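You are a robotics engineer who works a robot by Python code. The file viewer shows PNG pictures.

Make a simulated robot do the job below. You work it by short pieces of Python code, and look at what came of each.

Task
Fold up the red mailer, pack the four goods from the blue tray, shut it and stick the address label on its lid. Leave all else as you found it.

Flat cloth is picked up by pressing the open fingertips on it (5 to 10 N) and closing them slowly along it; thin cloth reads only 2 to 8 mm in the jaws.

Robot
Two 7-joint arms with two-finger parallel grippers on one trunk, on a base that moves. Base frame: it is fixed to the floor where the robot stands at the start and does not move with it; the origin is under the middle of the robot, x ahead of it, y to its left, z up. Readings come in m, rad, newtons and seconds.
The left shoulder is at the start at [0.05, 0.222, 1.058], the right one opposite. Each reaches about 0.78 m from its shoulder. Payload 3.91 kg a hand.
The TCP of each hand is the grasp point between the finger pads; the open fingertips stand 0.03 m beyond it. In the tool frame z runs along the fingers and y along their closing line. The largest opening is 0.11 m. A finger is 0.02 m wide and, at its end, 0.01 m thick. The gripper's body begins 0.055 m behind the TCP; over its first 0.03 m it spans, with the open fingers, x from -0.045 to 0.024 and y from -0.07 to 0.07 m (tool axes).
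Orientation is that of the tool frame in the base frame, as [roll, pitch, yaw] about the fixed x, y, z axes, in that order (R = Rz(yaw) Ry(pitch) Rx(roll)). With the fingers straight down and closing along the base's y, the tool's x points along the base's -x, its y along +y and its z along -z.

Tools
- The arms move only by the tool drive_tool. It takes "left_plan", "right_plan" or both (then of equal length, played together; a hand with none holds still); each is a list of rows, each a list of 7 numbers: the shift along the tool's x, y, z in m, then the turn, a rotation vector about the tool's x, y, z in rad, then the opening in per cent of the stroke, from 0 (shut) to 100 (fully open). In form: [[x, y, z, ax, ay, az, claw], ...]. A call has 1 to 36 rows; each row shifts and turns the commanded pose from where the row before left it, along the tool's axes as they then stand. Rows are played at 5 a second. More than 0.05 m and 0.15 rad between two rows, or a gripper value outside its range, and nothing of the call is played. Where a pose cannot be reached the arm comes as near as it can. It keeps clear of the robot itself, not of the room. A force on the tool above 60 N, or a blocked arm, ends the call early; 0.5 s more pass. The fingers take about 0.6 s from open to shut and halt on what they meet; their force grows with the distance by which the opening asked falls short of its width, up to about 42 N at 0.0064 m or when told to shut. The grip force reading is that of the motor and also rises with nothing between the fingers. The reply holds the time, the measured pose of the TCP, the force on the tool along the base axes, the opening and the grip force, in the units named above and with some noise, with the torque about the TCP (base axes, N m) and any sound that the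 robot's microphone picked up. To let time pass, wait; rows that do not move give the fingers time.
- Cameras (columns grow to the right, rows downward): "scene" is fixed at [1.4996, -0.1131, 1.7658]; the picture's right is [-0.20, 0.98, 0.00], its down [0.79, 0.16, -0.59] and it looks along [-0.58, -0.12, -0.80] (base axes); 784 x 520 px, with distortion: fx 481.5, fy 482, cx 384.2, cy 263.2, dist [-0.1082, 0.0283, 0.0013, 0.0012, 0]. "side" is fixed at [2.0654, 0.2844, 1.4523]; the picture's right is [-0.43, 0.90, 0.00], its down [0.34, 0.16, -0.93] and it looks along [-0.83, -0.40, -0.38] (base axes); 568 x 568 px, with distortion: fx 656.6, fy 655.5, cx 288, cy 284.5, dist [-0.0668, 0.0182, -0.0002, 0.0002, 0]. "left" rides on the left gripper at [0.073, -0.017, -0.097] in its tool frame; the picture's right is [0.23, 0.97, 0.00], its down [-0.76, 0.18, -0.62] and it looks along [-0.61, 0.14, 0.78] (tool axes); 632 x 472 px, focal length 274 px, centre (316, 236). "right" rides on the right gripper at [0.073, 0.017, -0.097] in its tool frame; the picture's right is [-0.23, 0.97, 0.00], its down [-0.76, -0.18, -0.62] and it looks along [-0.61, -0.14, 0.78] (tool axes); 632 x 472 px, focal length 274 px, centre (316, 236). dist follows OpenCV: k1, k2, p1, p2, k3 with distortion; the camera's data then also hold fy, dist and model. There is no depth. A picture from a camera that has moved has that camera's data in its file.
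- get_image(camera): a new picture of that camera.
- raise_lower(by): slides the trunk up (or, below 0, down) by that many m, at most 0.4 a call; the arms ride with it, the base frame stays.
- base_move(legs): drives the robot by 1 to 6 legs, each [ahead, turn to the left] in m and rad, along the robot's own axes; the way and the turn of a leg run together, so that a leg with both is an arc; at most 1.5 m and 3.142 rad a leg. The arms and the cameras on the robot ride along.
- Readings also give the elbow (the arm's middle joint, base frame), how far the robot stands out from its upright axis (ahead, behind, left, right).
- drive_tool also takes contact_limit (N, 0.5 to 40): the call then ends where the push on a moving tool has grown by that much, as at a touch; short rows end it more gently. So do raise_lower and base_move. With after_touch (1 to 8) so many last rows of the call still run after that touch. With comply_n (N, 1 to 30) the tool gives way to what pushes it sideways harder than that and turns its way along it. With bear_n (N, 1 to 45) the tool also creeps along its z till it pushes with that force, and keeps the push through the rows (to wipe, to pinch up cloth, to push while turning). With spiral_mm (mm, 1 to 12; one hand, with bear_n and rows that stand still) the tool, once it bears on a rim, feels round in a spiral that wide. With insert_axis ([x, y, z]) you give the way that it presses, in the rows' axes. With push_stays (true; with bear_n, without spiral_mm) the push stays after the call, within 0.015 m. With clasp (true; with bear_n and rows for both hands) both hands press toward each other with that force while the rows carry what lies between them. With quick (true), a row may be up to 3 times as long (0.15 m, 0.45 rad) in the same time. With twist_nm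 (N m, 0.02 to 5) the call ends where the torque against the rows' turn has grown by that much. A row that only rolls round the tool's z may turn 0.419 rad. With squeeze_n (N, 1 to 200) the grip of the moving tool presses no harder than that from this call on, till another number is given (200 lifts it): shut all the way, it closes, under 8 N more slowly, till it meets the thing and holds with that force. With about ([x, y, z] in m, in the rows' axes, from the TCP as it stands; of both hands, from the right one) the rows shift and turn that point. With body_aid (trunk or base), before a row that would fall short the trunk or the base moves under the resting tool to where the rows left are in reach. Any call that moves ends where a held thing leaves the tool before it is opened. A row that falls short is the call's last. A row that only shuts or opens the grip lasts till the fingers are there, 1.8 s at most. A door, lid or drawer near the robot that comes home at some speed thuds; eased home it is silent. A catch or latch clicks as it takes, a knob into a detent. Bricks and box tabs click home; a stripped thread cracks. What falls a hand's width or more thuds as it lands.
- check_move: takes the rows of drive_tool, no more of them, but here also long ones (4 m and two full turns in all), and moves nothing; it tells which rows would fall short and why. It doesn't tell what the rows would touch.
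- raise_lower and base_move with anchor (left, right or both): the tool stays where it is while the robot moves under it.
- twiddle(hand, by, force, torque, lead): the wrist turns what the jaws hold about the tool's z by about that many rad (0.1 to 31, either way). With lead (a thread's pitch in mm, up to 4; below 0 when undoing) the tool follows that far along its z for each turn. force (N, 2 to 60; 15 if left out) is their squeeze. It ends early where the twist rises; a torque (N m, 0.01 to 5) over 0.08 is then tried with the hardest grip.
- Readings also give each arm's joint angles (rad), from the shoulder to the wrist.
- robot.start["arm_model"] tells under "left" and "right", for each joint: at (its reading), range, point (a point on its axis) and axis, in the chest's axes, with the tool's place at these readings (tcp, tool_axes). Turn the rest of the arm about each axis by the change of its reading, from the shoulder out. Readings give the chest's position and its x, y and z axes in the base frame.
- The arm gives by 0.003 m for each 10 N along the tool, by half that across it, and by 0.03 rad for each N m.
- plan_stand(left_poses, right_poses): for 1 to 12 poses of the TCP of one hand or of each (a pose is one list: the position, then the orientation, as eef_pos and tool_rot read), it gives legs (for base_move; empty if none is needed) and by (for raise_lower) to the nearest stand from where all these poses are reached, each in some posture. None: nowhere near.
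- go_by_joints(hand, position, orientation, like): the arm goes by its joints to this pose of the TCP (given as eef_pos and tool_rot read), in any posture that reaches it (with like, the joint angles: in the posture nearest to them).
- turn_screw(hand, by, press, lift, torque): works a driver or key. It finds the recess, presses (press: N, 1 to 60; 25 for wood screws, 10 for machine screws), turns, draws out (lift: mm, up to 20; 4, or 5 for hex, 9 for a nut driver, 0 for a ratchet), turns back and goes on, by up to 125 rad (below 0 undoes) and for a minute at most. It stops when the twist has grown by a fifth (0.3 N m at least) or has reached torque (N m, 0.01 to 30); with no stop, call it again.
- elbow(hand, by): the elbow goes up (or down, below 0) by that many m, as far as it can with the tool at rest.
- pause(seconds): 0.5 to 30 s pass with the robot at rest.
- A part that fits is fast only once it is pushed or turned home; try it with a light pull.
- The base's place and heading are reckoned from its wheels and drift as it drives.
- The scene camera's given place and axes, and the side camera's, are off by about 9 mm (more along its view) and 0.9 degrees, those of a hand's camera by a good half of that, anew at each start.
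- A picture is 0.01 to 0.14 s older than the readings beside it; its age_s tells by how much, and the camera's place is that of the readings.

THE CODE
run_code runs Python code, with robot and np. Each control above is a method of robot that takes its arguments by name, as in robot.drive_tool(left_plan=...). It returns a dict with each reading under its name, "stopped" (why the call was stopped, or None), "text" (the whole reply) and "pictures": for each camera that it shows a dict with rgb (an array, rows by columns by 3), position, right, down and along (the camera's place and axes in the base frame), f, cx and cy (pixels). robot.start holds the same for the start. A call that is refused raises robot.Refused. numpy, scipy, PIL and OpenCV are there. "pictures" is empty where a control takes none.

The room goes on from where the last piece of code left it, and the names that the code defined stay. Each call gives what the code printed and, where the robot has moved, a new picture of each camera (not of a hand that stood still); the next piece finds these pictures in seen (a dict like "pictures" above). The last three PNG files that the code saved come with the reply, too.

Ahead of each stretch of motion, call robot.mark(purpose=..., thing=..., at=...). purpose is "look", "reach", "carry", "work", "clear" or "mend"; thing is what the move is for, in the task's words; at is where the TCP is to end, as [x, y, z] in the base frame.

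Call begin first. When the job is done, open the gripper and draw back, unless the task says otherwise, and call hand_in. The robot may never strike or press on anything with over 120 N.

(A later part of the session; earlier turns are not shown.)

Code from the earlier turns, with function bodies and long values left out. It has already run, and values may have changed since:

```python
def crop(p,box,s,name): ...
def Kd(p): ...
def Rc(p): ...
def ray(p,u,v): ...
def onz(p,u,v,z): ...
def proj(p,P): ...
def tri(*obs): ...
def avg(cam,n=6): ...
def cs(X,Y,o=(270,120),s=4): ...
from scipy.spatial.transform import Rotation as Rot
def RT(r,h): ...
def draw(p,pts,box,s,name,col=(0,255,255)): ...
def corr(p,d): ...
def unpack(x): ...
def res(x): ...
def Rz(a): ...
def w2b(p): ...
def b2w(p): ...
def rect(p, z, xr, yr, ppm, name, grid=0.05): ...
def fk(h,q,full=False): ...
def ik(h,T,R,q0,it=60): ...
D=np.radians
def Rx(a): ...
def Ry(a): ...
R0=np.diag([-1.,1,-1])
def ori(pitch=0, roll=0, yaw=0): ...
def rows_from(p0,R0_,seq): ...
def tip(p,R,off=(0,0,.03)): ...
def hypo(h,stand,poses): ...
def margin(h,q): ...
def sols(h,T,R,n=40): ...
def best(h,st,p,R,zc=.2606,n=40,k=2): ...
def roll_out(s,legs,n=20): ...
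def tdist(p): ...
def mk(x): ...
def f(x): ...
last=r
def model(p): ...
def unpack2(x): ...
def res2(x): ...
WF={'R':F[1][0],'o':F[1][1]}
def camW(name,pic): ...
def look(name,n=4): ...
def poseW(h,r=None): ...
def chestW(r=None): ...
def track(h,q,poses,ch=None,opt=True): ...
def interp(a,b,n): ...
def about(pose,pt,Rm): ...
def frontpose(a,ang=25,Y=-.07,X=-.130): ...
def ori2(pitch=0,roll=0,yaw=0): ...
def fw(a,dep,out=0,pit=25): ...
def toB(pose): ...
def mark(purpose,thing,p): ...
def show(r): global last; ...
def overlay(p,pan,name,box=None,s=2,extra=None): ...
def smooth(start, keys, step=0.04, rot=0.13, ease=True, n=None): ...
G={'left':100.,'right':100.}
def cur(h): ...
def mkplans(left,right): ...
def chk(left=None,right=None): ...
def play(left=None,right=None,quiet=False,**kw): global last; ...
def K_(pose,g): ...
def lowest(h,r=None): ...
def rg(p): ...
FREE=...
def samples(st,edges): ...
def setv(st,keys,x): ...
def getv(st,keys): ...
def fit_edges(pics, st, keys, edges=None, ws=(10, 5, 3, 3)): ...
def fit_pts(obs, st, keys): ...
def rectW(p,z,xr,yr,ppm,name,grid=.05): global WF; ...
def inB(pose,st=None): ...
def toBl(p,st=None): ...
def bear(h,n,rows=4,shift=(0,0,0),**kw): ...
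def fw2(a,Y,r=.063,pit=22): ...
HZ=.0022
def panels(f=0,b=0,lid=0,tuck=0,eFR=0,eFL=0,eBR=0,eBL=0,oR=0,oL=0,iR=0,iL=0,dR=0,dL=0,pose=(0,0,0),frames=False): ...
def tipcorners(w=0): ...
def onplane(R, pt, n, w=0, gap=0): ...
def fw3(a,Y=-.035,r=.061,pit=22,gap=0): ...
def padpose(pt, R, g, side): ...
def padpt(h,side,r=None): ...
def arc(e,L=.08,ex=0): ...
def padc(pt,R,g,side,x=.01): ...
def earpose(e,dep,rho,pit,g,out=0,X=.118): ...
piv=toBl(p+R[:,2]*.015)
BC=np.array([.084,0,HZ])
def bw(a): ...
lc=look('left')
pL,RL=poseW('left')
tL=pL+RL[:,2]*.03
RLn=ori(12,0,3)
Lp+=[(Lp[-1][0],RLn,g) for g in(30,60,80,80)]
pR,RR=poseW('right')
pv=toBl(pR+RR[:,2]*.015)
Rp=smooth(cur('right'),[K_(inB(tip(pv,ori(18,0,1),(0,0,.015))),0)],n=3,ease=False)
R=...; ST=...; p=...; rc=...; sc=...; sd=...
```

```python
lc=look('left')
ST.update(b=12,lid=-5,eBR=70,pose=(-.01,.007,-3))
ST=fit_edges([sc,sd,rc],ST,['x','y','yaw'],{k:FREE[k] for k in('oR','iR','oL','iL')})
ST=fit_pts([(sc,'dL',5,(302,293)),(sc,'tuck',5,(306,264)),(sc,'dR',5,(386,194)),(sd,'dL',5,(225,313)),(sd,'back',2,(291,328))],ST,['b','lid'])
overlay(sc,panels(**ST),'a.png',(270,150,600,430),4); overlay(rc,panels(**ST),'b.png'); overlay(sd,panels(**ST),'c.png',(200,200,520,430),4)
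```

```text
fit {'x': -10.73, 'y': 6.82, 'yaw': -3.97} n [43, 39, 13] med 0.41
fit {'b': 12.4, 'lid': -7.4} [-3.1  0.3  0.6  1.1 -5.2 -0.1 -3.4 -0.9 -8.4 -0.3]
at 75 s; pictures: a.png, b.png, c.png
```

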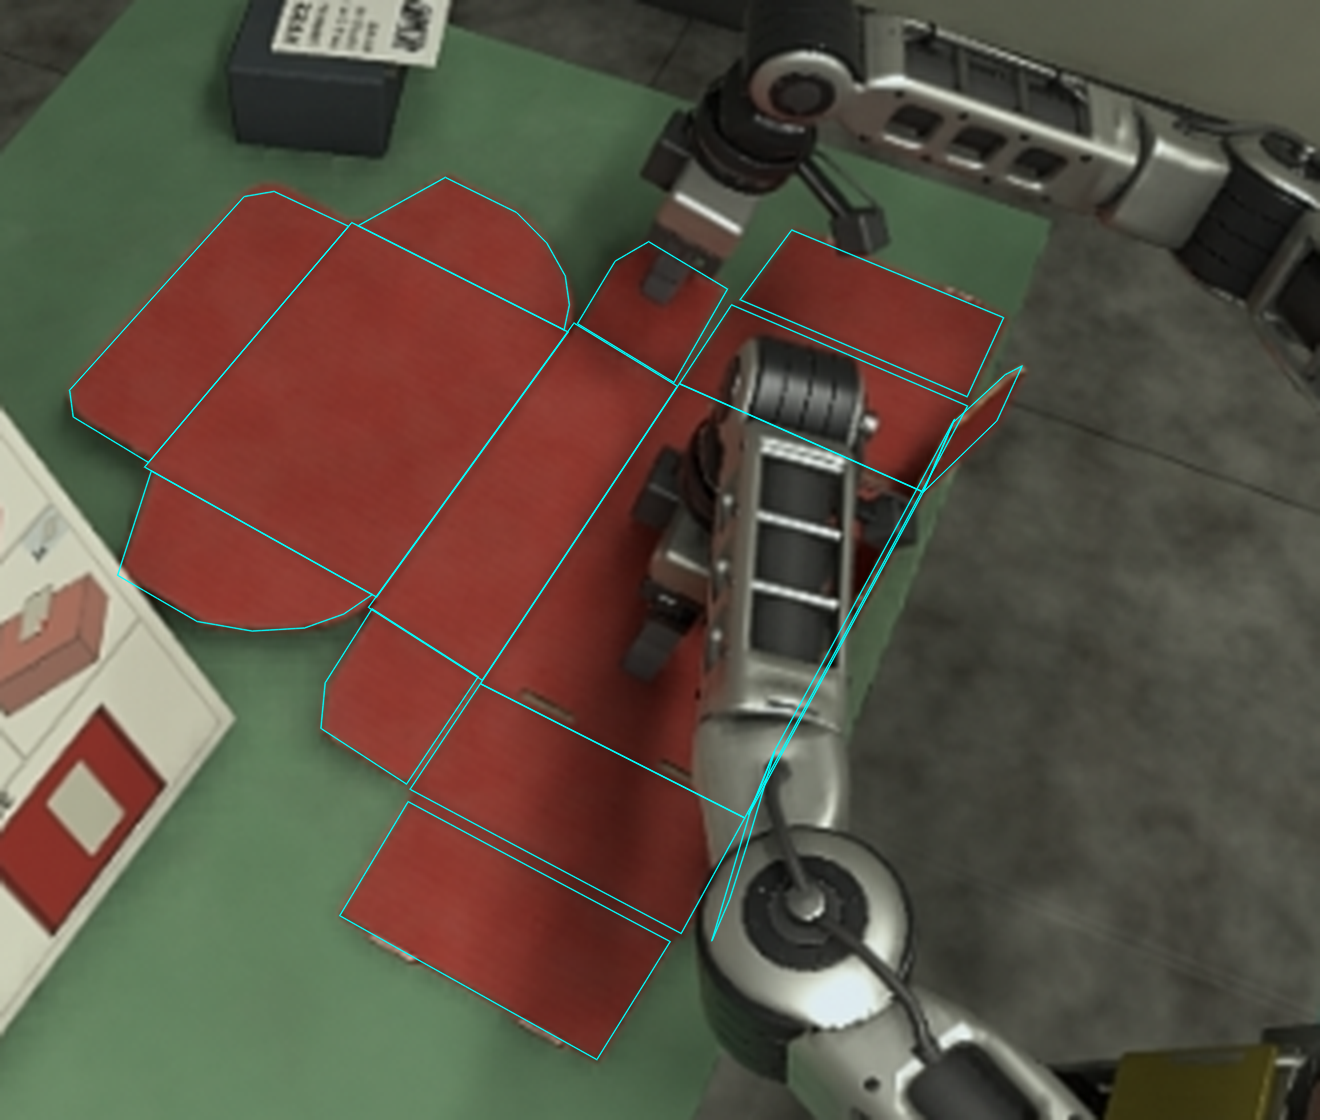

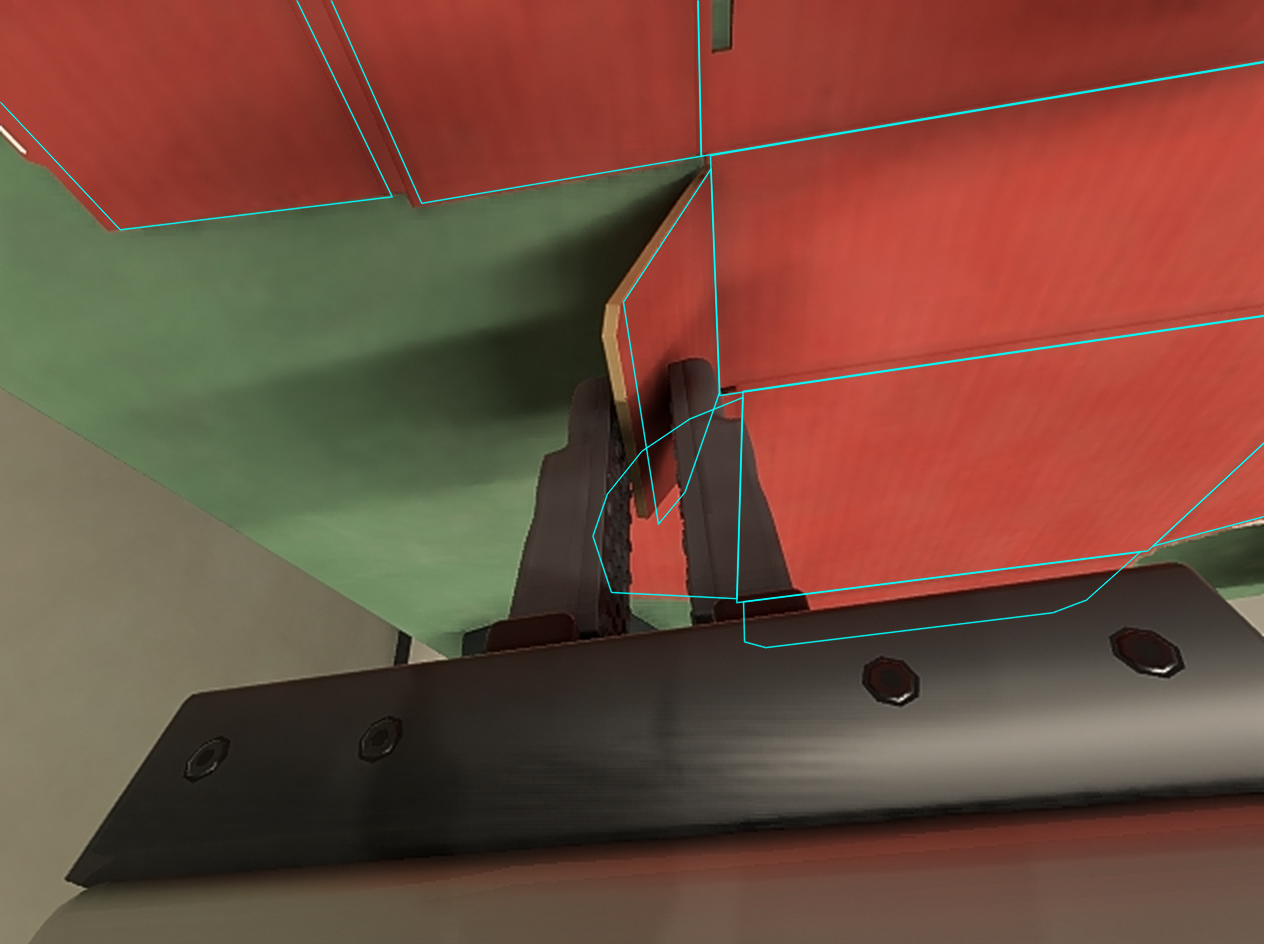

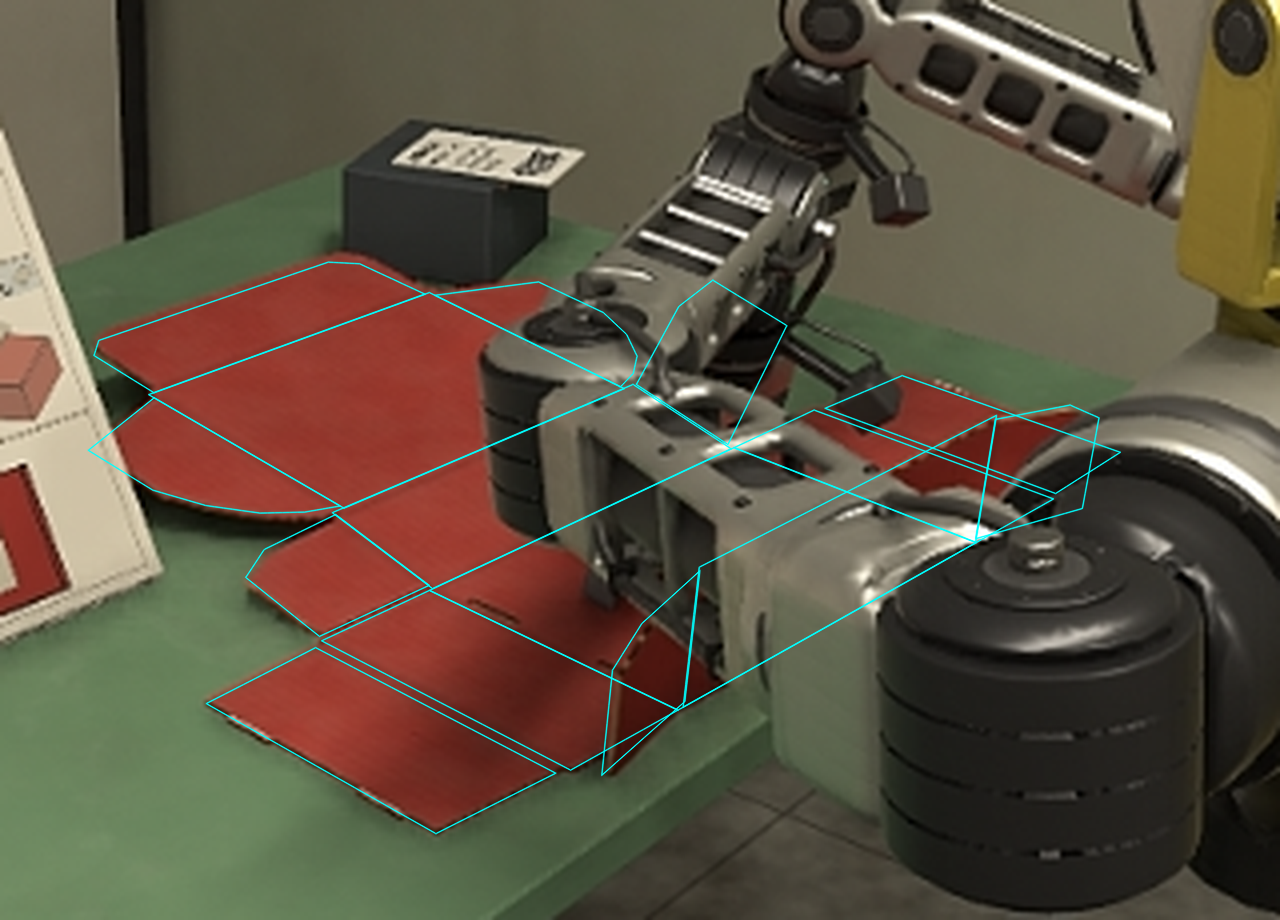

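```python
ST.update(b=10,lid=-4)
def cmdW(h):
    p,R=poseW(h); F=WF['R'].T@np.array(last[h+'_wrist_force']); T=WF['R'].T@np.array(last[h+'_ft_torque'])
    if np.linalg.norm(F)<2.5: return p,R
    f=R.T@F; return p-R@(f*[.00015,.00015,.0003]), Rot.from_rotvec(-.03*T).as_matrix()@R
def mkplans(left,right,unload=()):
    pl={}; n=max(len(x) for x in(left,right) if x)
    for h,x in(('left',left),('right',right)):
        if x: x=list(x)+[x[-1]]*(n-len(x)); pl[h+'_plan']=rows_from(*(cmdW(h) if h in unload else poseW(h)),x)
    return pl
def play(left=None,right=None,quiet=False,unload=(),**kw):
    global last
    r=robot.drive_tool(**mkplans(left,right,unload),**kw)
    for h,x in(('left',left),('right',right)):
        if x: G[h]=x[-1][2]
    if quiet and not r['stopped']: last=r
    else: show(r)
    return r
def rel(h):
    p,R=poseW(h); print(h,'tip in blank',toBl(p+R[:,2]*.03),'yaw,pitch,roll',np.round(np.degrees(Rot.from_matrix(Rz(-D(ST['pose'][2]))@R@R0.T).as_euler('ZYX'))*[1,-1,1],1))
def earpiv(b,a=.054,bb=.060): return BC+Ry(D(-b))@np.array([a,0,bb])+[0,-.1245,0]
def earhold(b,pit,g=0): return K_(inB(tip(earpiv(b),ori(pit,0),(0,0,.015))),g)
p,R=poseW('right')
Rp=[(p,R,25)]+smooth((p,R,25),[earhold(8,-8,22)],n=5)
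pL,RL=poseW('left'); tL=pL+RL[:,2]*.03
Lp=[K_(about((pL+[0,-.002*s,0],RL),tL,Rx(D(2.6*s))),80) for s in(0,.3,.7,1)]
mark('mend','grip on the right back ear of the red mailer',Rp[-1][0])
if chk(Lp,Rp+[earhold(8+a,-8+a) for a in(15,30,46)]+[earhold(88,38)]):
    play(Lp,Rp,unload=('right',))
    sc=look('scene');sd=look('side');rc=look('right')
    ST=fit_edges([sc,sd,rc],ST,['x','y','yaw'],{k:FREE[k] for k in('oR','iR','oL','iL')}); rel('left'); rel('right')
    overlay(rc,panels(**{**ST,'eBR':85}),'a.png'); overlay(sd,panels(**ST),'c.png',(200,200,520,430),4)
```

```text
check: left hand would fall short: row 3, 4, 5, 6, 7, 8, 9, 10 (row 3: joint 2 at its end (1 is at the shoulder); short by 0.004 m and 0.035 rad; no clear posture reaches the last pose from here; it does with the base 0.1 m ahead and 0.0 to the left; it does with the tool turned by [0.052, 0.244, -0.052] rad about the base axes; with body_aid the robot looks for a place from which the rows are in reach)
at 75 s; pictures: scene, side
```

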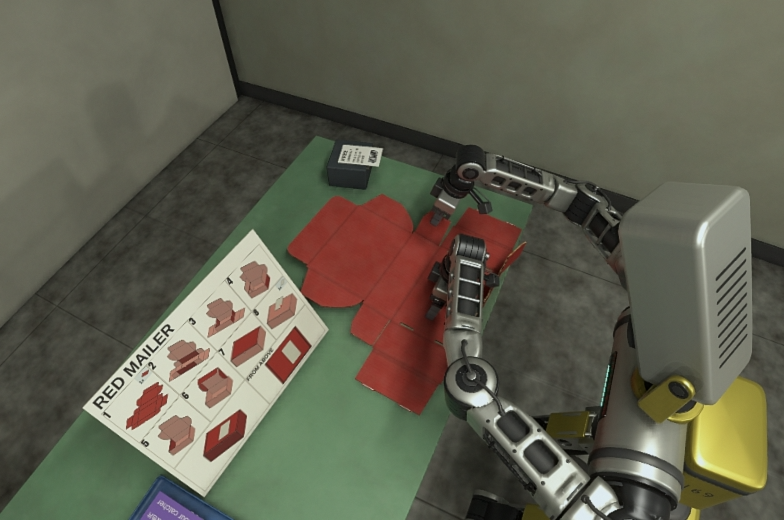

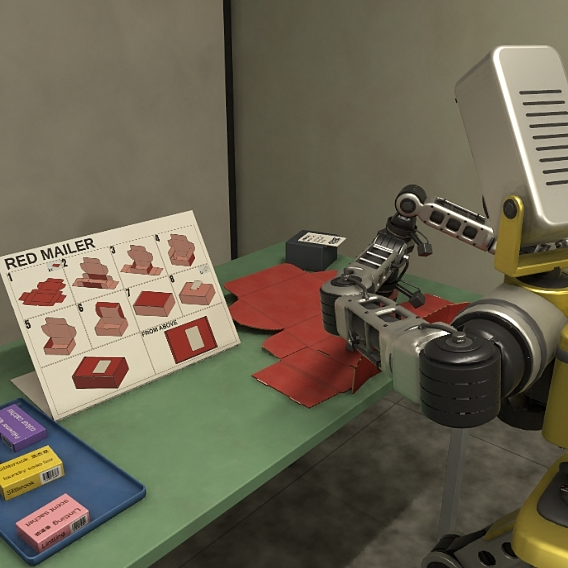

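```python
eL=pL+RL@np.array([.01,0,.03])
Lp=[K_(about((pL+[0,.001*s,0],RL),eL,Rx(D(2.4*s))@Ry(D(-5.5*s))),80) for s in(0,.3,.7,1)]
if chk(Lp,Rp+[earhold(8+a,-8+a) for a in(15,30,46)]+[earhold(88,38)]):
    play(Lp,Rp,unload=('right',))
    sc=look('scene');sd=look('side');rc=look('right')
    ST=fit_edges([sc,sd,rc],ST,['x','y','yaw'],{k:FREE[k] for k in('oR','iR','oL','iL')}); rel('left'); rel('right')
    overlay(rc,panels(**{**ST,'eBR':85}),'a.png'); overlay(sd,panels(**ST),'c.png',(200,200,520,430),4)
```

```text
check: every row is in reach
t 76.0 stopped: stopped in row 2 (left hand): the force on the tool passed its limit at 79 N (the readings are from after the stop); the commanded pose is now the measured one
left tcp [0.0009 0.039  0.0348] tip [0.0073 0.0393 0.0055] F [-0.2 -0.4  3.3] T [ 0.12 -0.01  0.03] open 0.0875 grip 0.3 q [ 1.49 -0.43 -1.55  0.88 -1.87  1.52 -1.8 ]
right tcp [ 0.0859 -0.1539  0.0915] tip [ 0.0944 -0.1531  0.0628] F [-0.2  0.4  0. ] T [ 0.02 -0.03 -0.01] open 0.0271 grip 0.1 q [ 1.11  1.02 -0.8   1.52  1.22 -1.64  0.36]
  >> left joints allow a turn about the tool's z of: [0.0, 0.0]
  >> right joints allow a turn about the tool's z of: [2.793, -3.316]
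  >> stops so far: 1, the hardest at 79 N
  >> stopped in row 2 (left hand): the force on the tool passed its limit at 79 N (the readings are from after the stop); the commanded pose is now the measured one
fit {'x': -11.07, 'y': 11.41, 'yaw': -3.82} n [49, 40, 13] med 0.39
left tip in blank [0.0165 0.0291 0.0055] yaw,pitch,roll [ 7.1 12.3 -0.1]
right tip in blank [ 0.1162 -0.1571  0.0628] yaw,pitch,roll [ 4.6 16.3  1.4]
at 76 s; hardest force stop 79 N; pictures: scene, right, side, a.png, c.png
```

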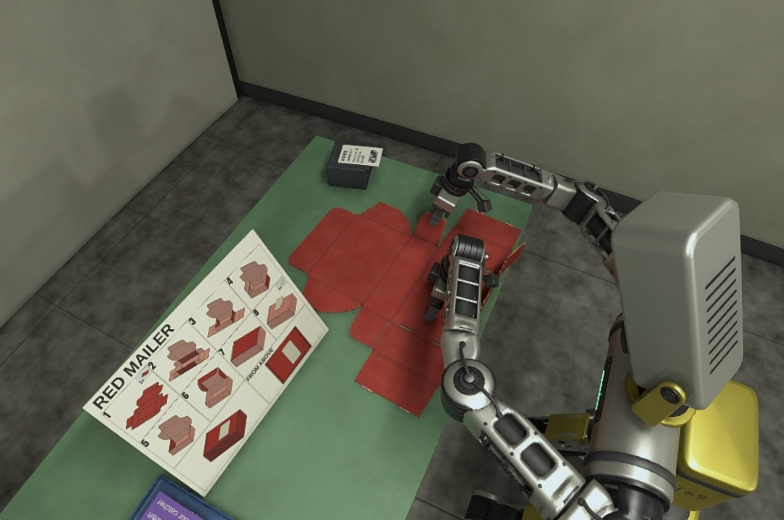

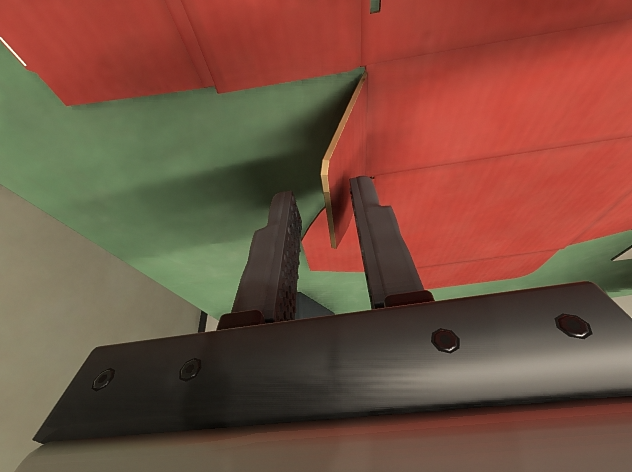

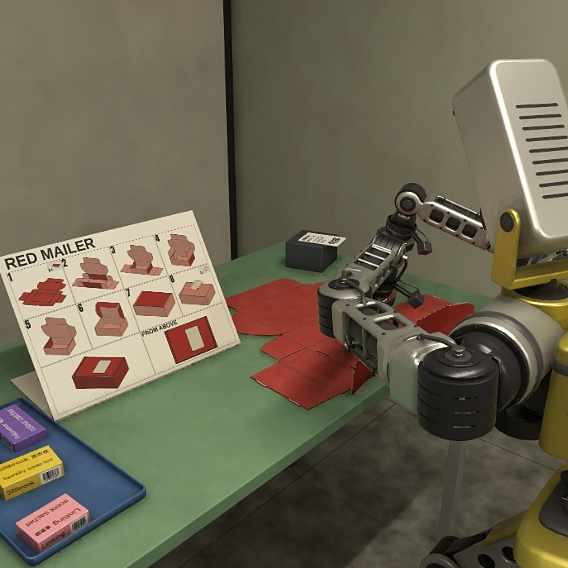

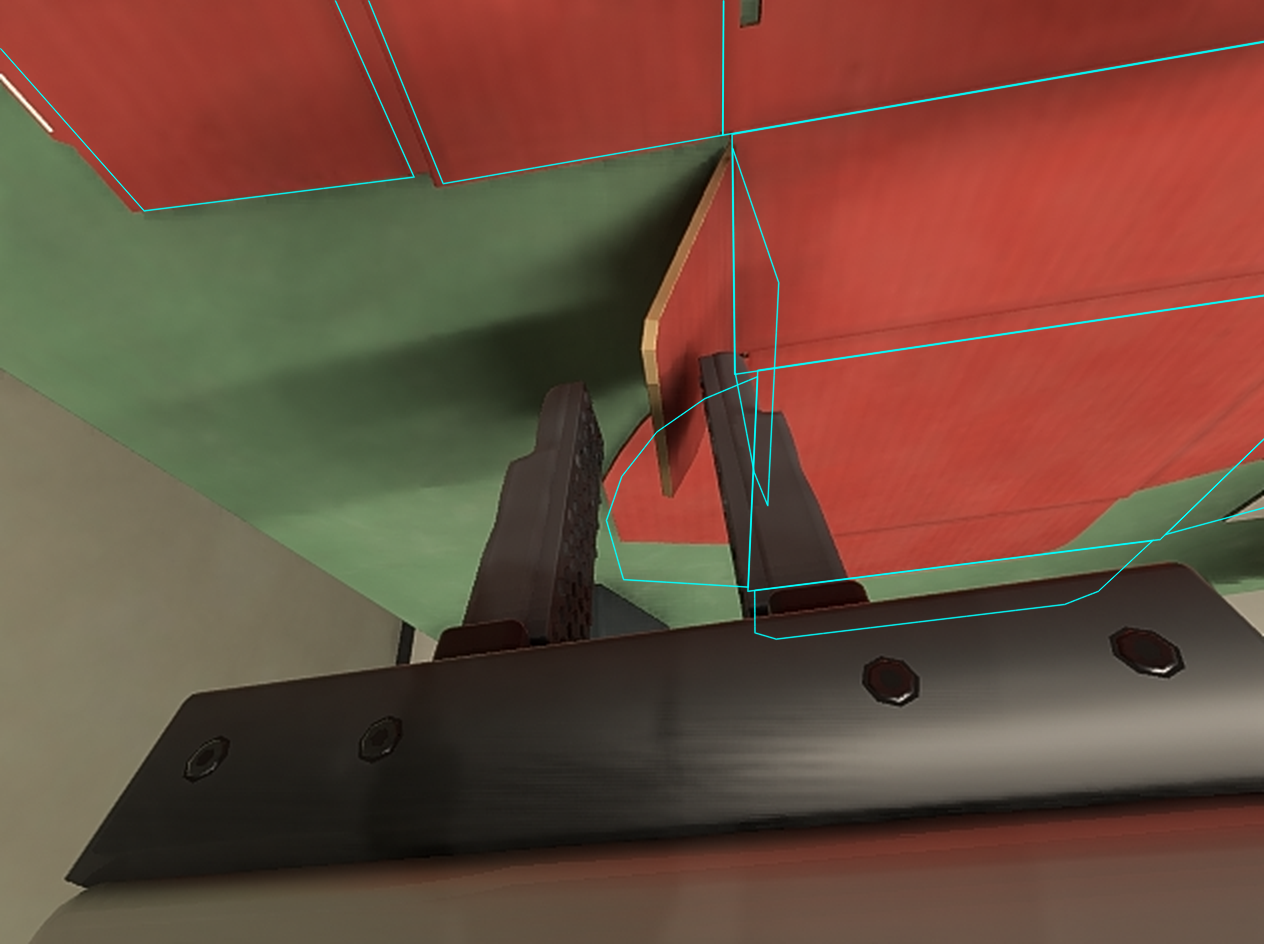

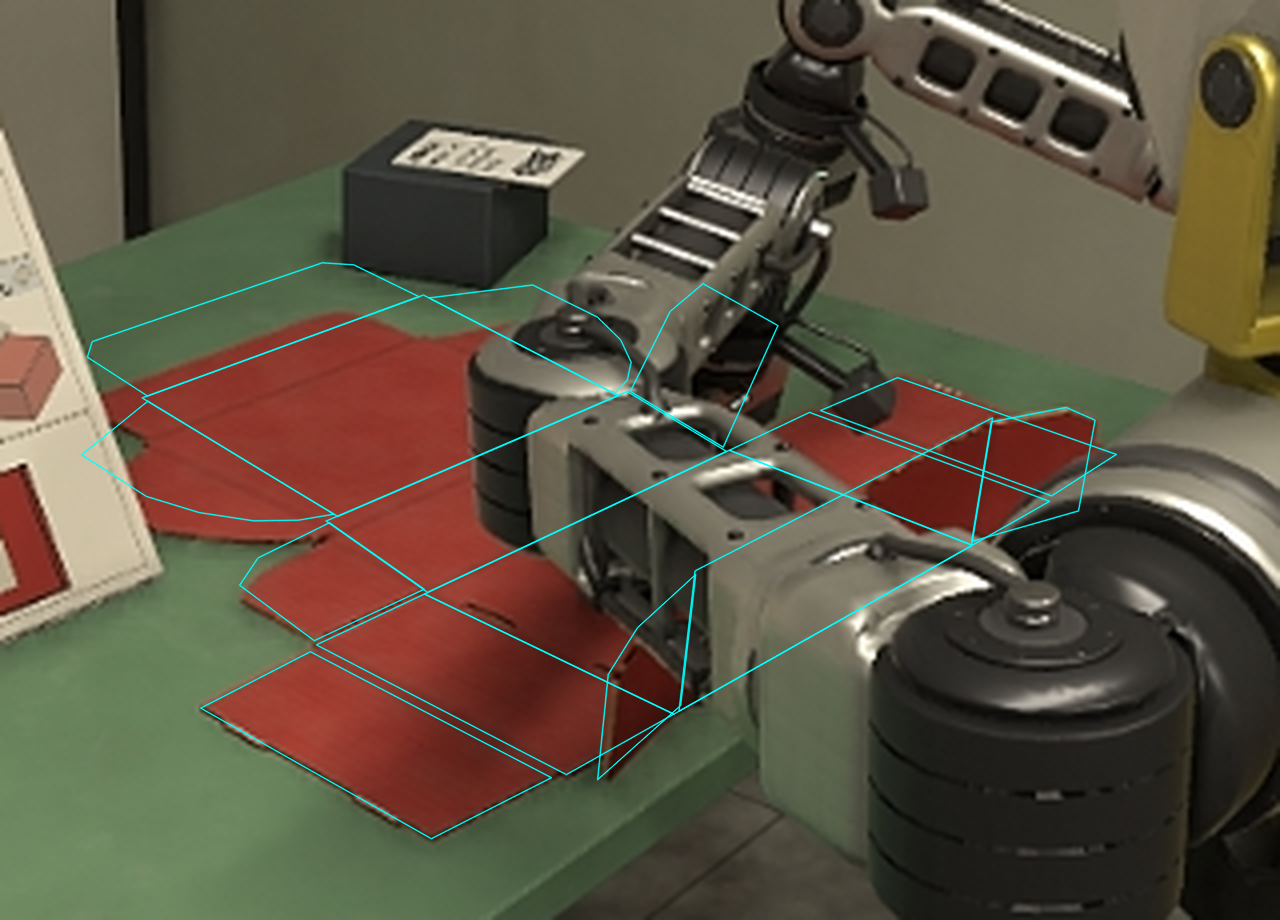

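```python
print(chestW(),last['trunk travel left (down, up)'])
ST.update(b=2,lid=-2,eBR=67)
Lp=smooth(cur('left'),[K_(inB(tip((.012,.04,.016),ori(12,0,4))),80),K_(inB(tip((.012,.058,.02),ori(11,0,0))),80)],n=3,ease=False)
mark('mend','stand before the red mailer',Lp[-1][0])
if chk(Lp):
    play(Lp,quiet=True)
    show(robot.base_move(legs=[[.06,-.26]],anchor='both'))
    print(chestW(),last['trunk travel left (down, up)'])
    sc=look('scene');sd=look('side');rc=look('right');lc=look('left')
    ST=fit_edges([sc,sd],ST,['x','y','yaw'],{k:FREE[k] for k in('oR','iR','oL','iL')}); rel('left'); rel('right')
    overlay(rc,panels(**ST),'a.png'); overlay(lc,panels(**ST),'b.png')
```

```text
(array([-0.4503,  0.2144,  0.2422]), array([[ 0.9993, -0.0374, -0.0002],
       [ 0.0374,  0.9993,  0.0001],
       [ 0.0003, -0.0001,  1.    ]])) [-0.284, 0.199]
check: every row is in reach
t 80.1 stopped: None
left tcp [-0.0025  0.0698  0.0492] tip [0.0031 0.0692 0.0198] F [ 0.3 -0.4  0.4] T [ 0.03 -0.   -0.02] open 0.0875 grip 0.0 q [ 1.5   0.1  -1.52  1.64 -1.82  1.63 -1.46]
right tcp [ 0.0853 -0.1536  0.0909] tip [ 0.0936 -0.1526  0.0621] F [-0.2  0.9 -0.4] T [-0.   -0.02  0.01] open 0.0271 grip 0.0 q [ 1.18  0.74 -0.88  1.54  1.17 -1.7   0.37]
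  >> stops so far: 1, the hardest at 79 N
(array([-0.3923,  0.2106,  0.2419]), array([[ 0.9755,  0.2199,  0.0002],
       [-0.2199,  0.9755,  0.0001],
       [-0.0001, -0.0001,  1.    ]])) [-0.284, 0.198]
fit {'x': -11.62, 'y': 10.91, 'yaw': -3.99} n [25, 29] med 0.33
left tip in blank [0.0106 0.0592 0.0198] yaw,pitch,roll [ 0.2 10.8 -0.3]
right tip in blank [ 0.1163 -0.1558  0.0621] yaw,pitch,roll [ 5.  16.2  1.7]
at 80 s; pictures: scene, left, side, a.png, b.png
```

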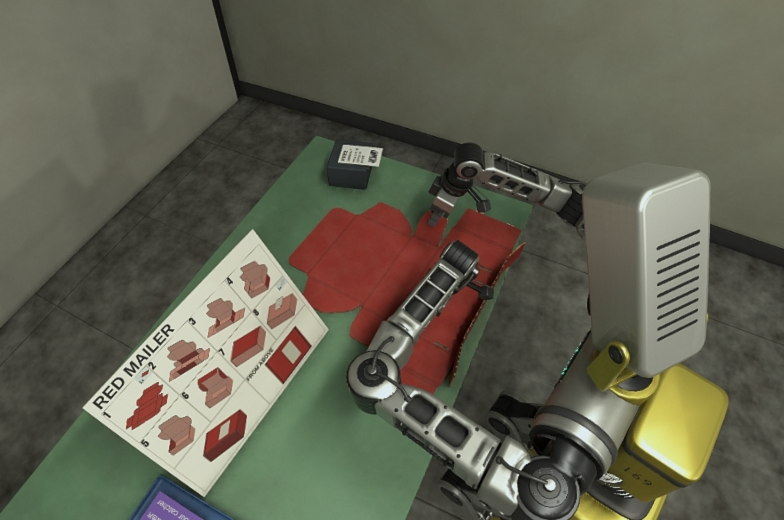

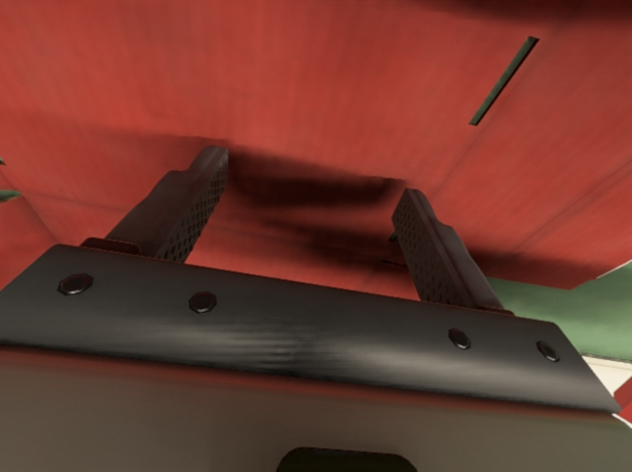

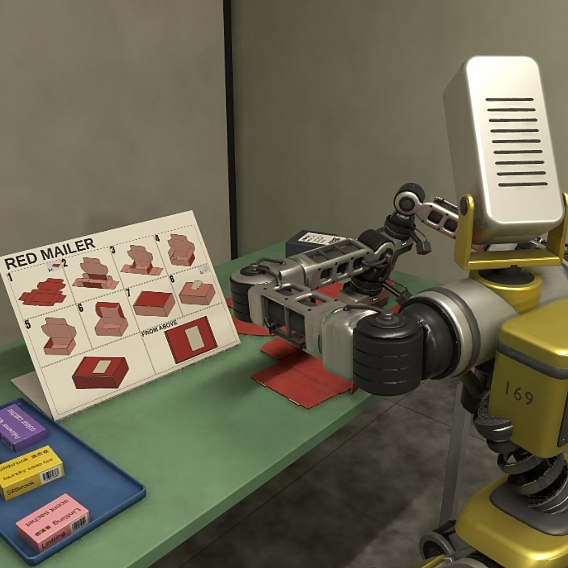

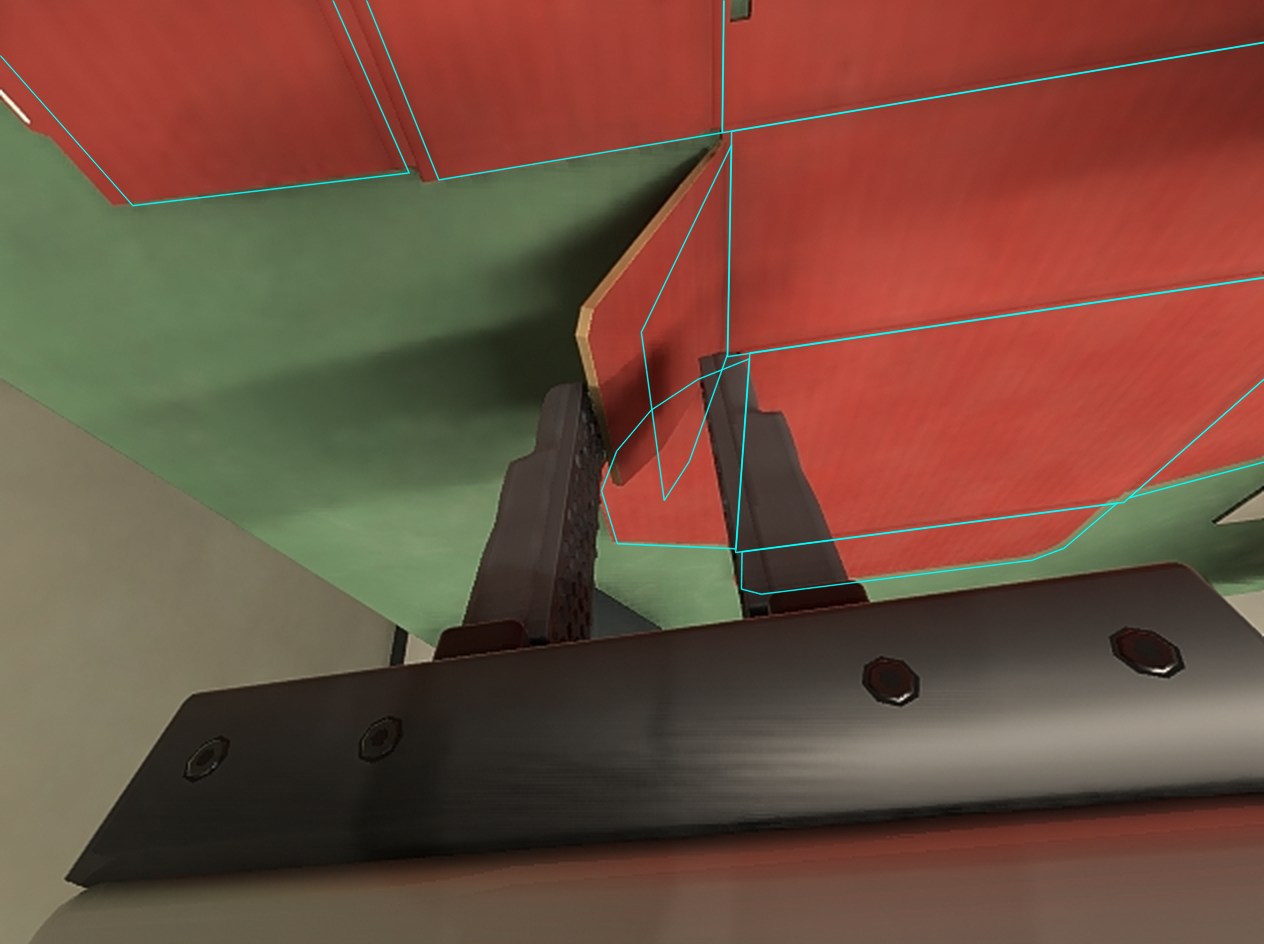

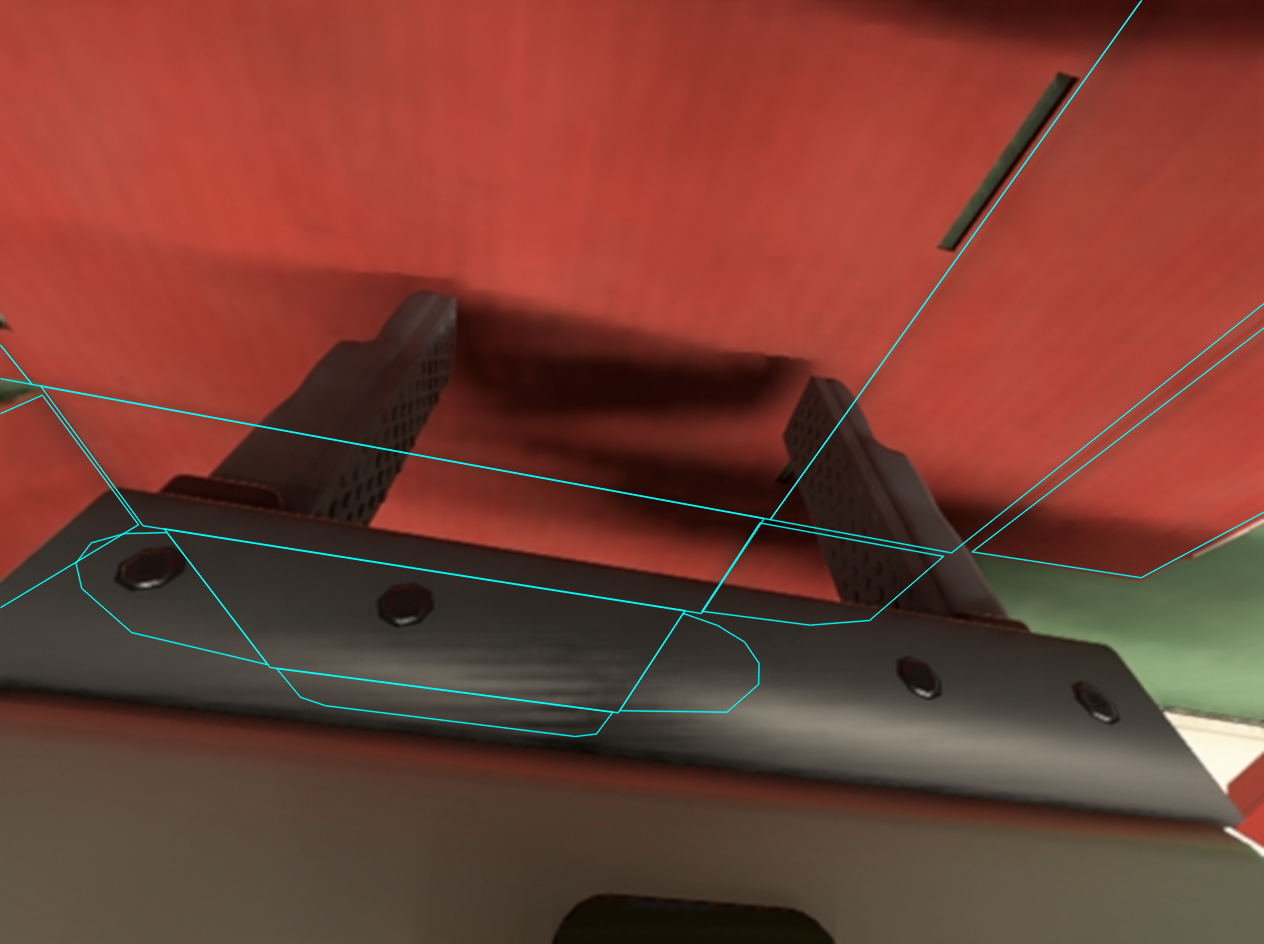

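```python
ST=fit_edges([sc,sd,rc,lc],ST,['x','y','yaw'],{k:FREE[k] for k in('oR','iR','oL','iL','dR','tuck')})
overlay(sc,panels(**ST),'a.png',(400,190,560,410),6); overlay(sd,panels(**ST),'b.png',(240,290,400,420),7)
```

```text
fit {'x': -11.84, 'y': 12.09, 'yaw': -4.05} n [74, 30, 32, 6] med 0.59
at 80 s; pictures: a.png, b.png
```

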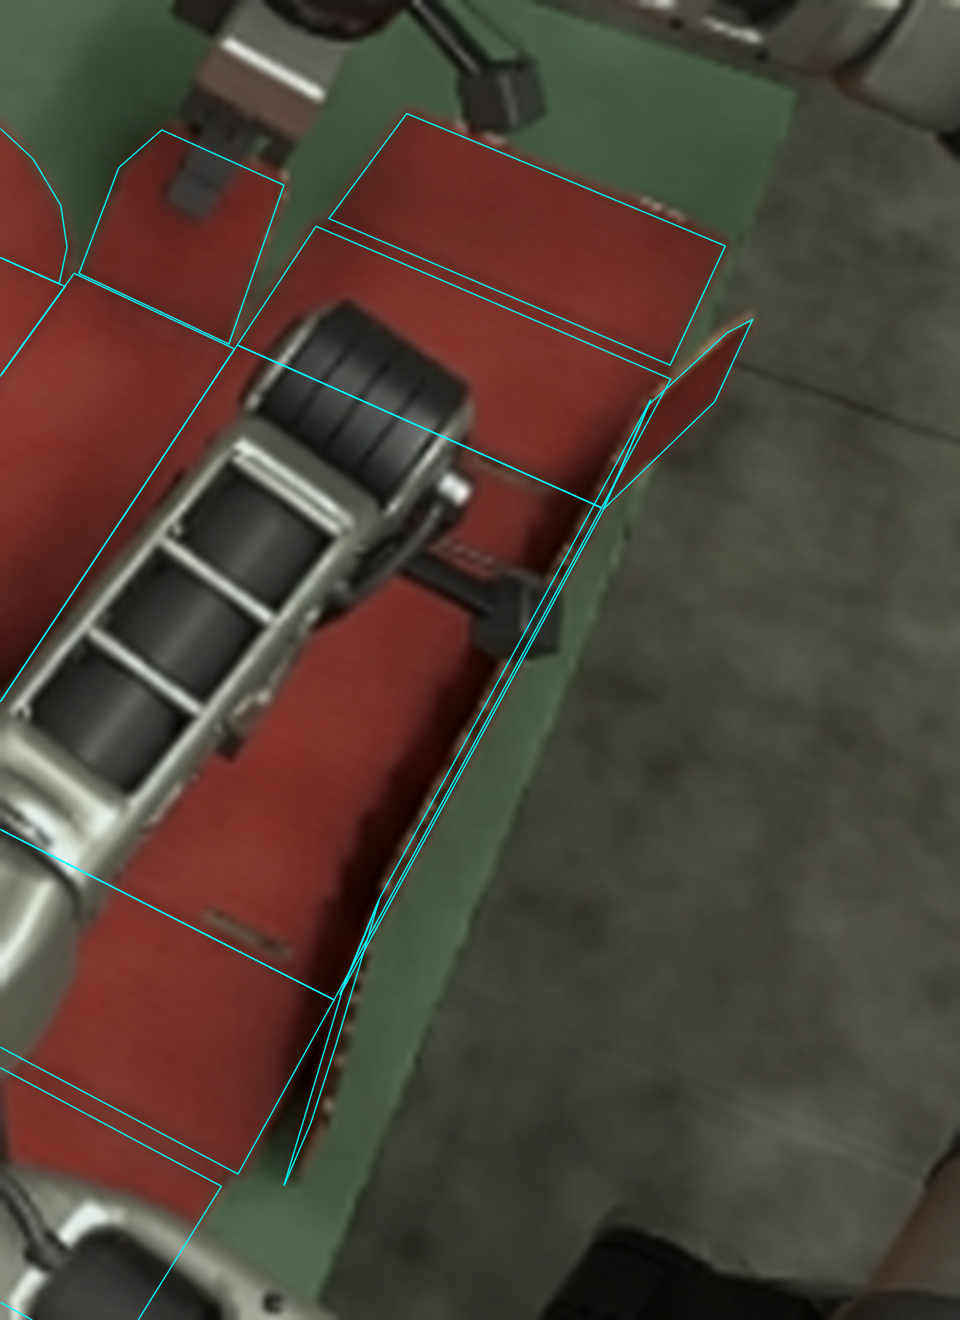

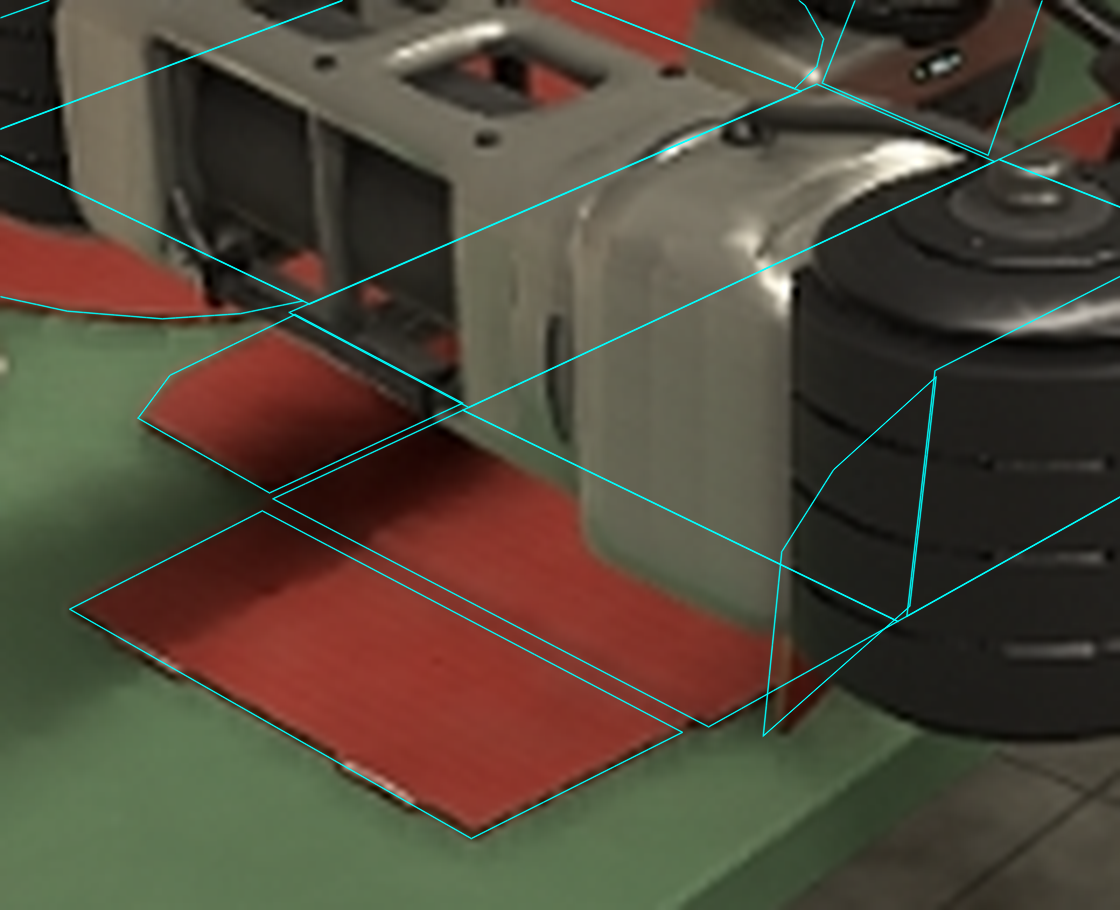

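```python
ST['f']=88; ST['pose']=(-.0118,.0112,-4.0)
Rp=smooth(cur('right'),[earhold(2,-9,22)],n=5)
Lp=smooth(cur('left'),[K_(inB(tip((.012,.058,.008),ori(10,0.2,0))),80)],n=3)
mark('reach','right back ear of the red mailer',Rp[-1][0])
if chk(Lp,Rp+[earhold(2+a,-9+a) for a in(15,30,47)]+[earhold(88,38)]):
    play(Lp,Rp,quiet=True); show(bear('left',30,4))
    sc=look('scene');sd=look('side');rc=look('right')
    ES={k:FREE[k] for k in('oR','iR','oL','iL')}
    ST=fit_edges([sc,sd,rc],ST,['x','y','yaw'],ES); rel('left'); rel('right')
    overlay(rc,panels(**{**ST,'eBR':82}),'a.png')
```

```text
check: every row is in reach
t 83.3 stopped: None
left tcp [0.0001 0.0659 0.0347] tip [0.0056 0.0655 0.0052] F [-0.4  5.3 30.7] T [ 0.23  0.16 -0.01] open 0.0875 grip 0.0 q [ 1.46  0.08 -1.56  1.61 -1.86  1.59 -1.47]
right tcp [ 0.1157 -0.121   0.0799] tip [ 0.1111 -0.1208  0.0503] F [ 1.   1.  -0.3] T [-0.01  0.04  0.01] open 0.0242 grip 0.1 q [ 1.39  0.35 -1.06  0.86  1.18 -1.94  0.29]
  >> left joints allow a turn about the tool's z of: [1.571, -4.712]
  >> stops so far: 1, the hardest at 79 N
fit {'x': -12.14, 'y': 11.58, 'yaw': -3.93} n [32, 26, 11] med 0.46
left tip in blank [0.014  0.055  0.0052] yaw,pitch,roll [-0.1 10.5 -0. ]
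right tip in blank [ 0.132  -0.1236  0.0503] yaw,pitch,roll [-0.1 -8.8 -0.2]
at 83 s; pictures: scene, right, left, side, a.png
```

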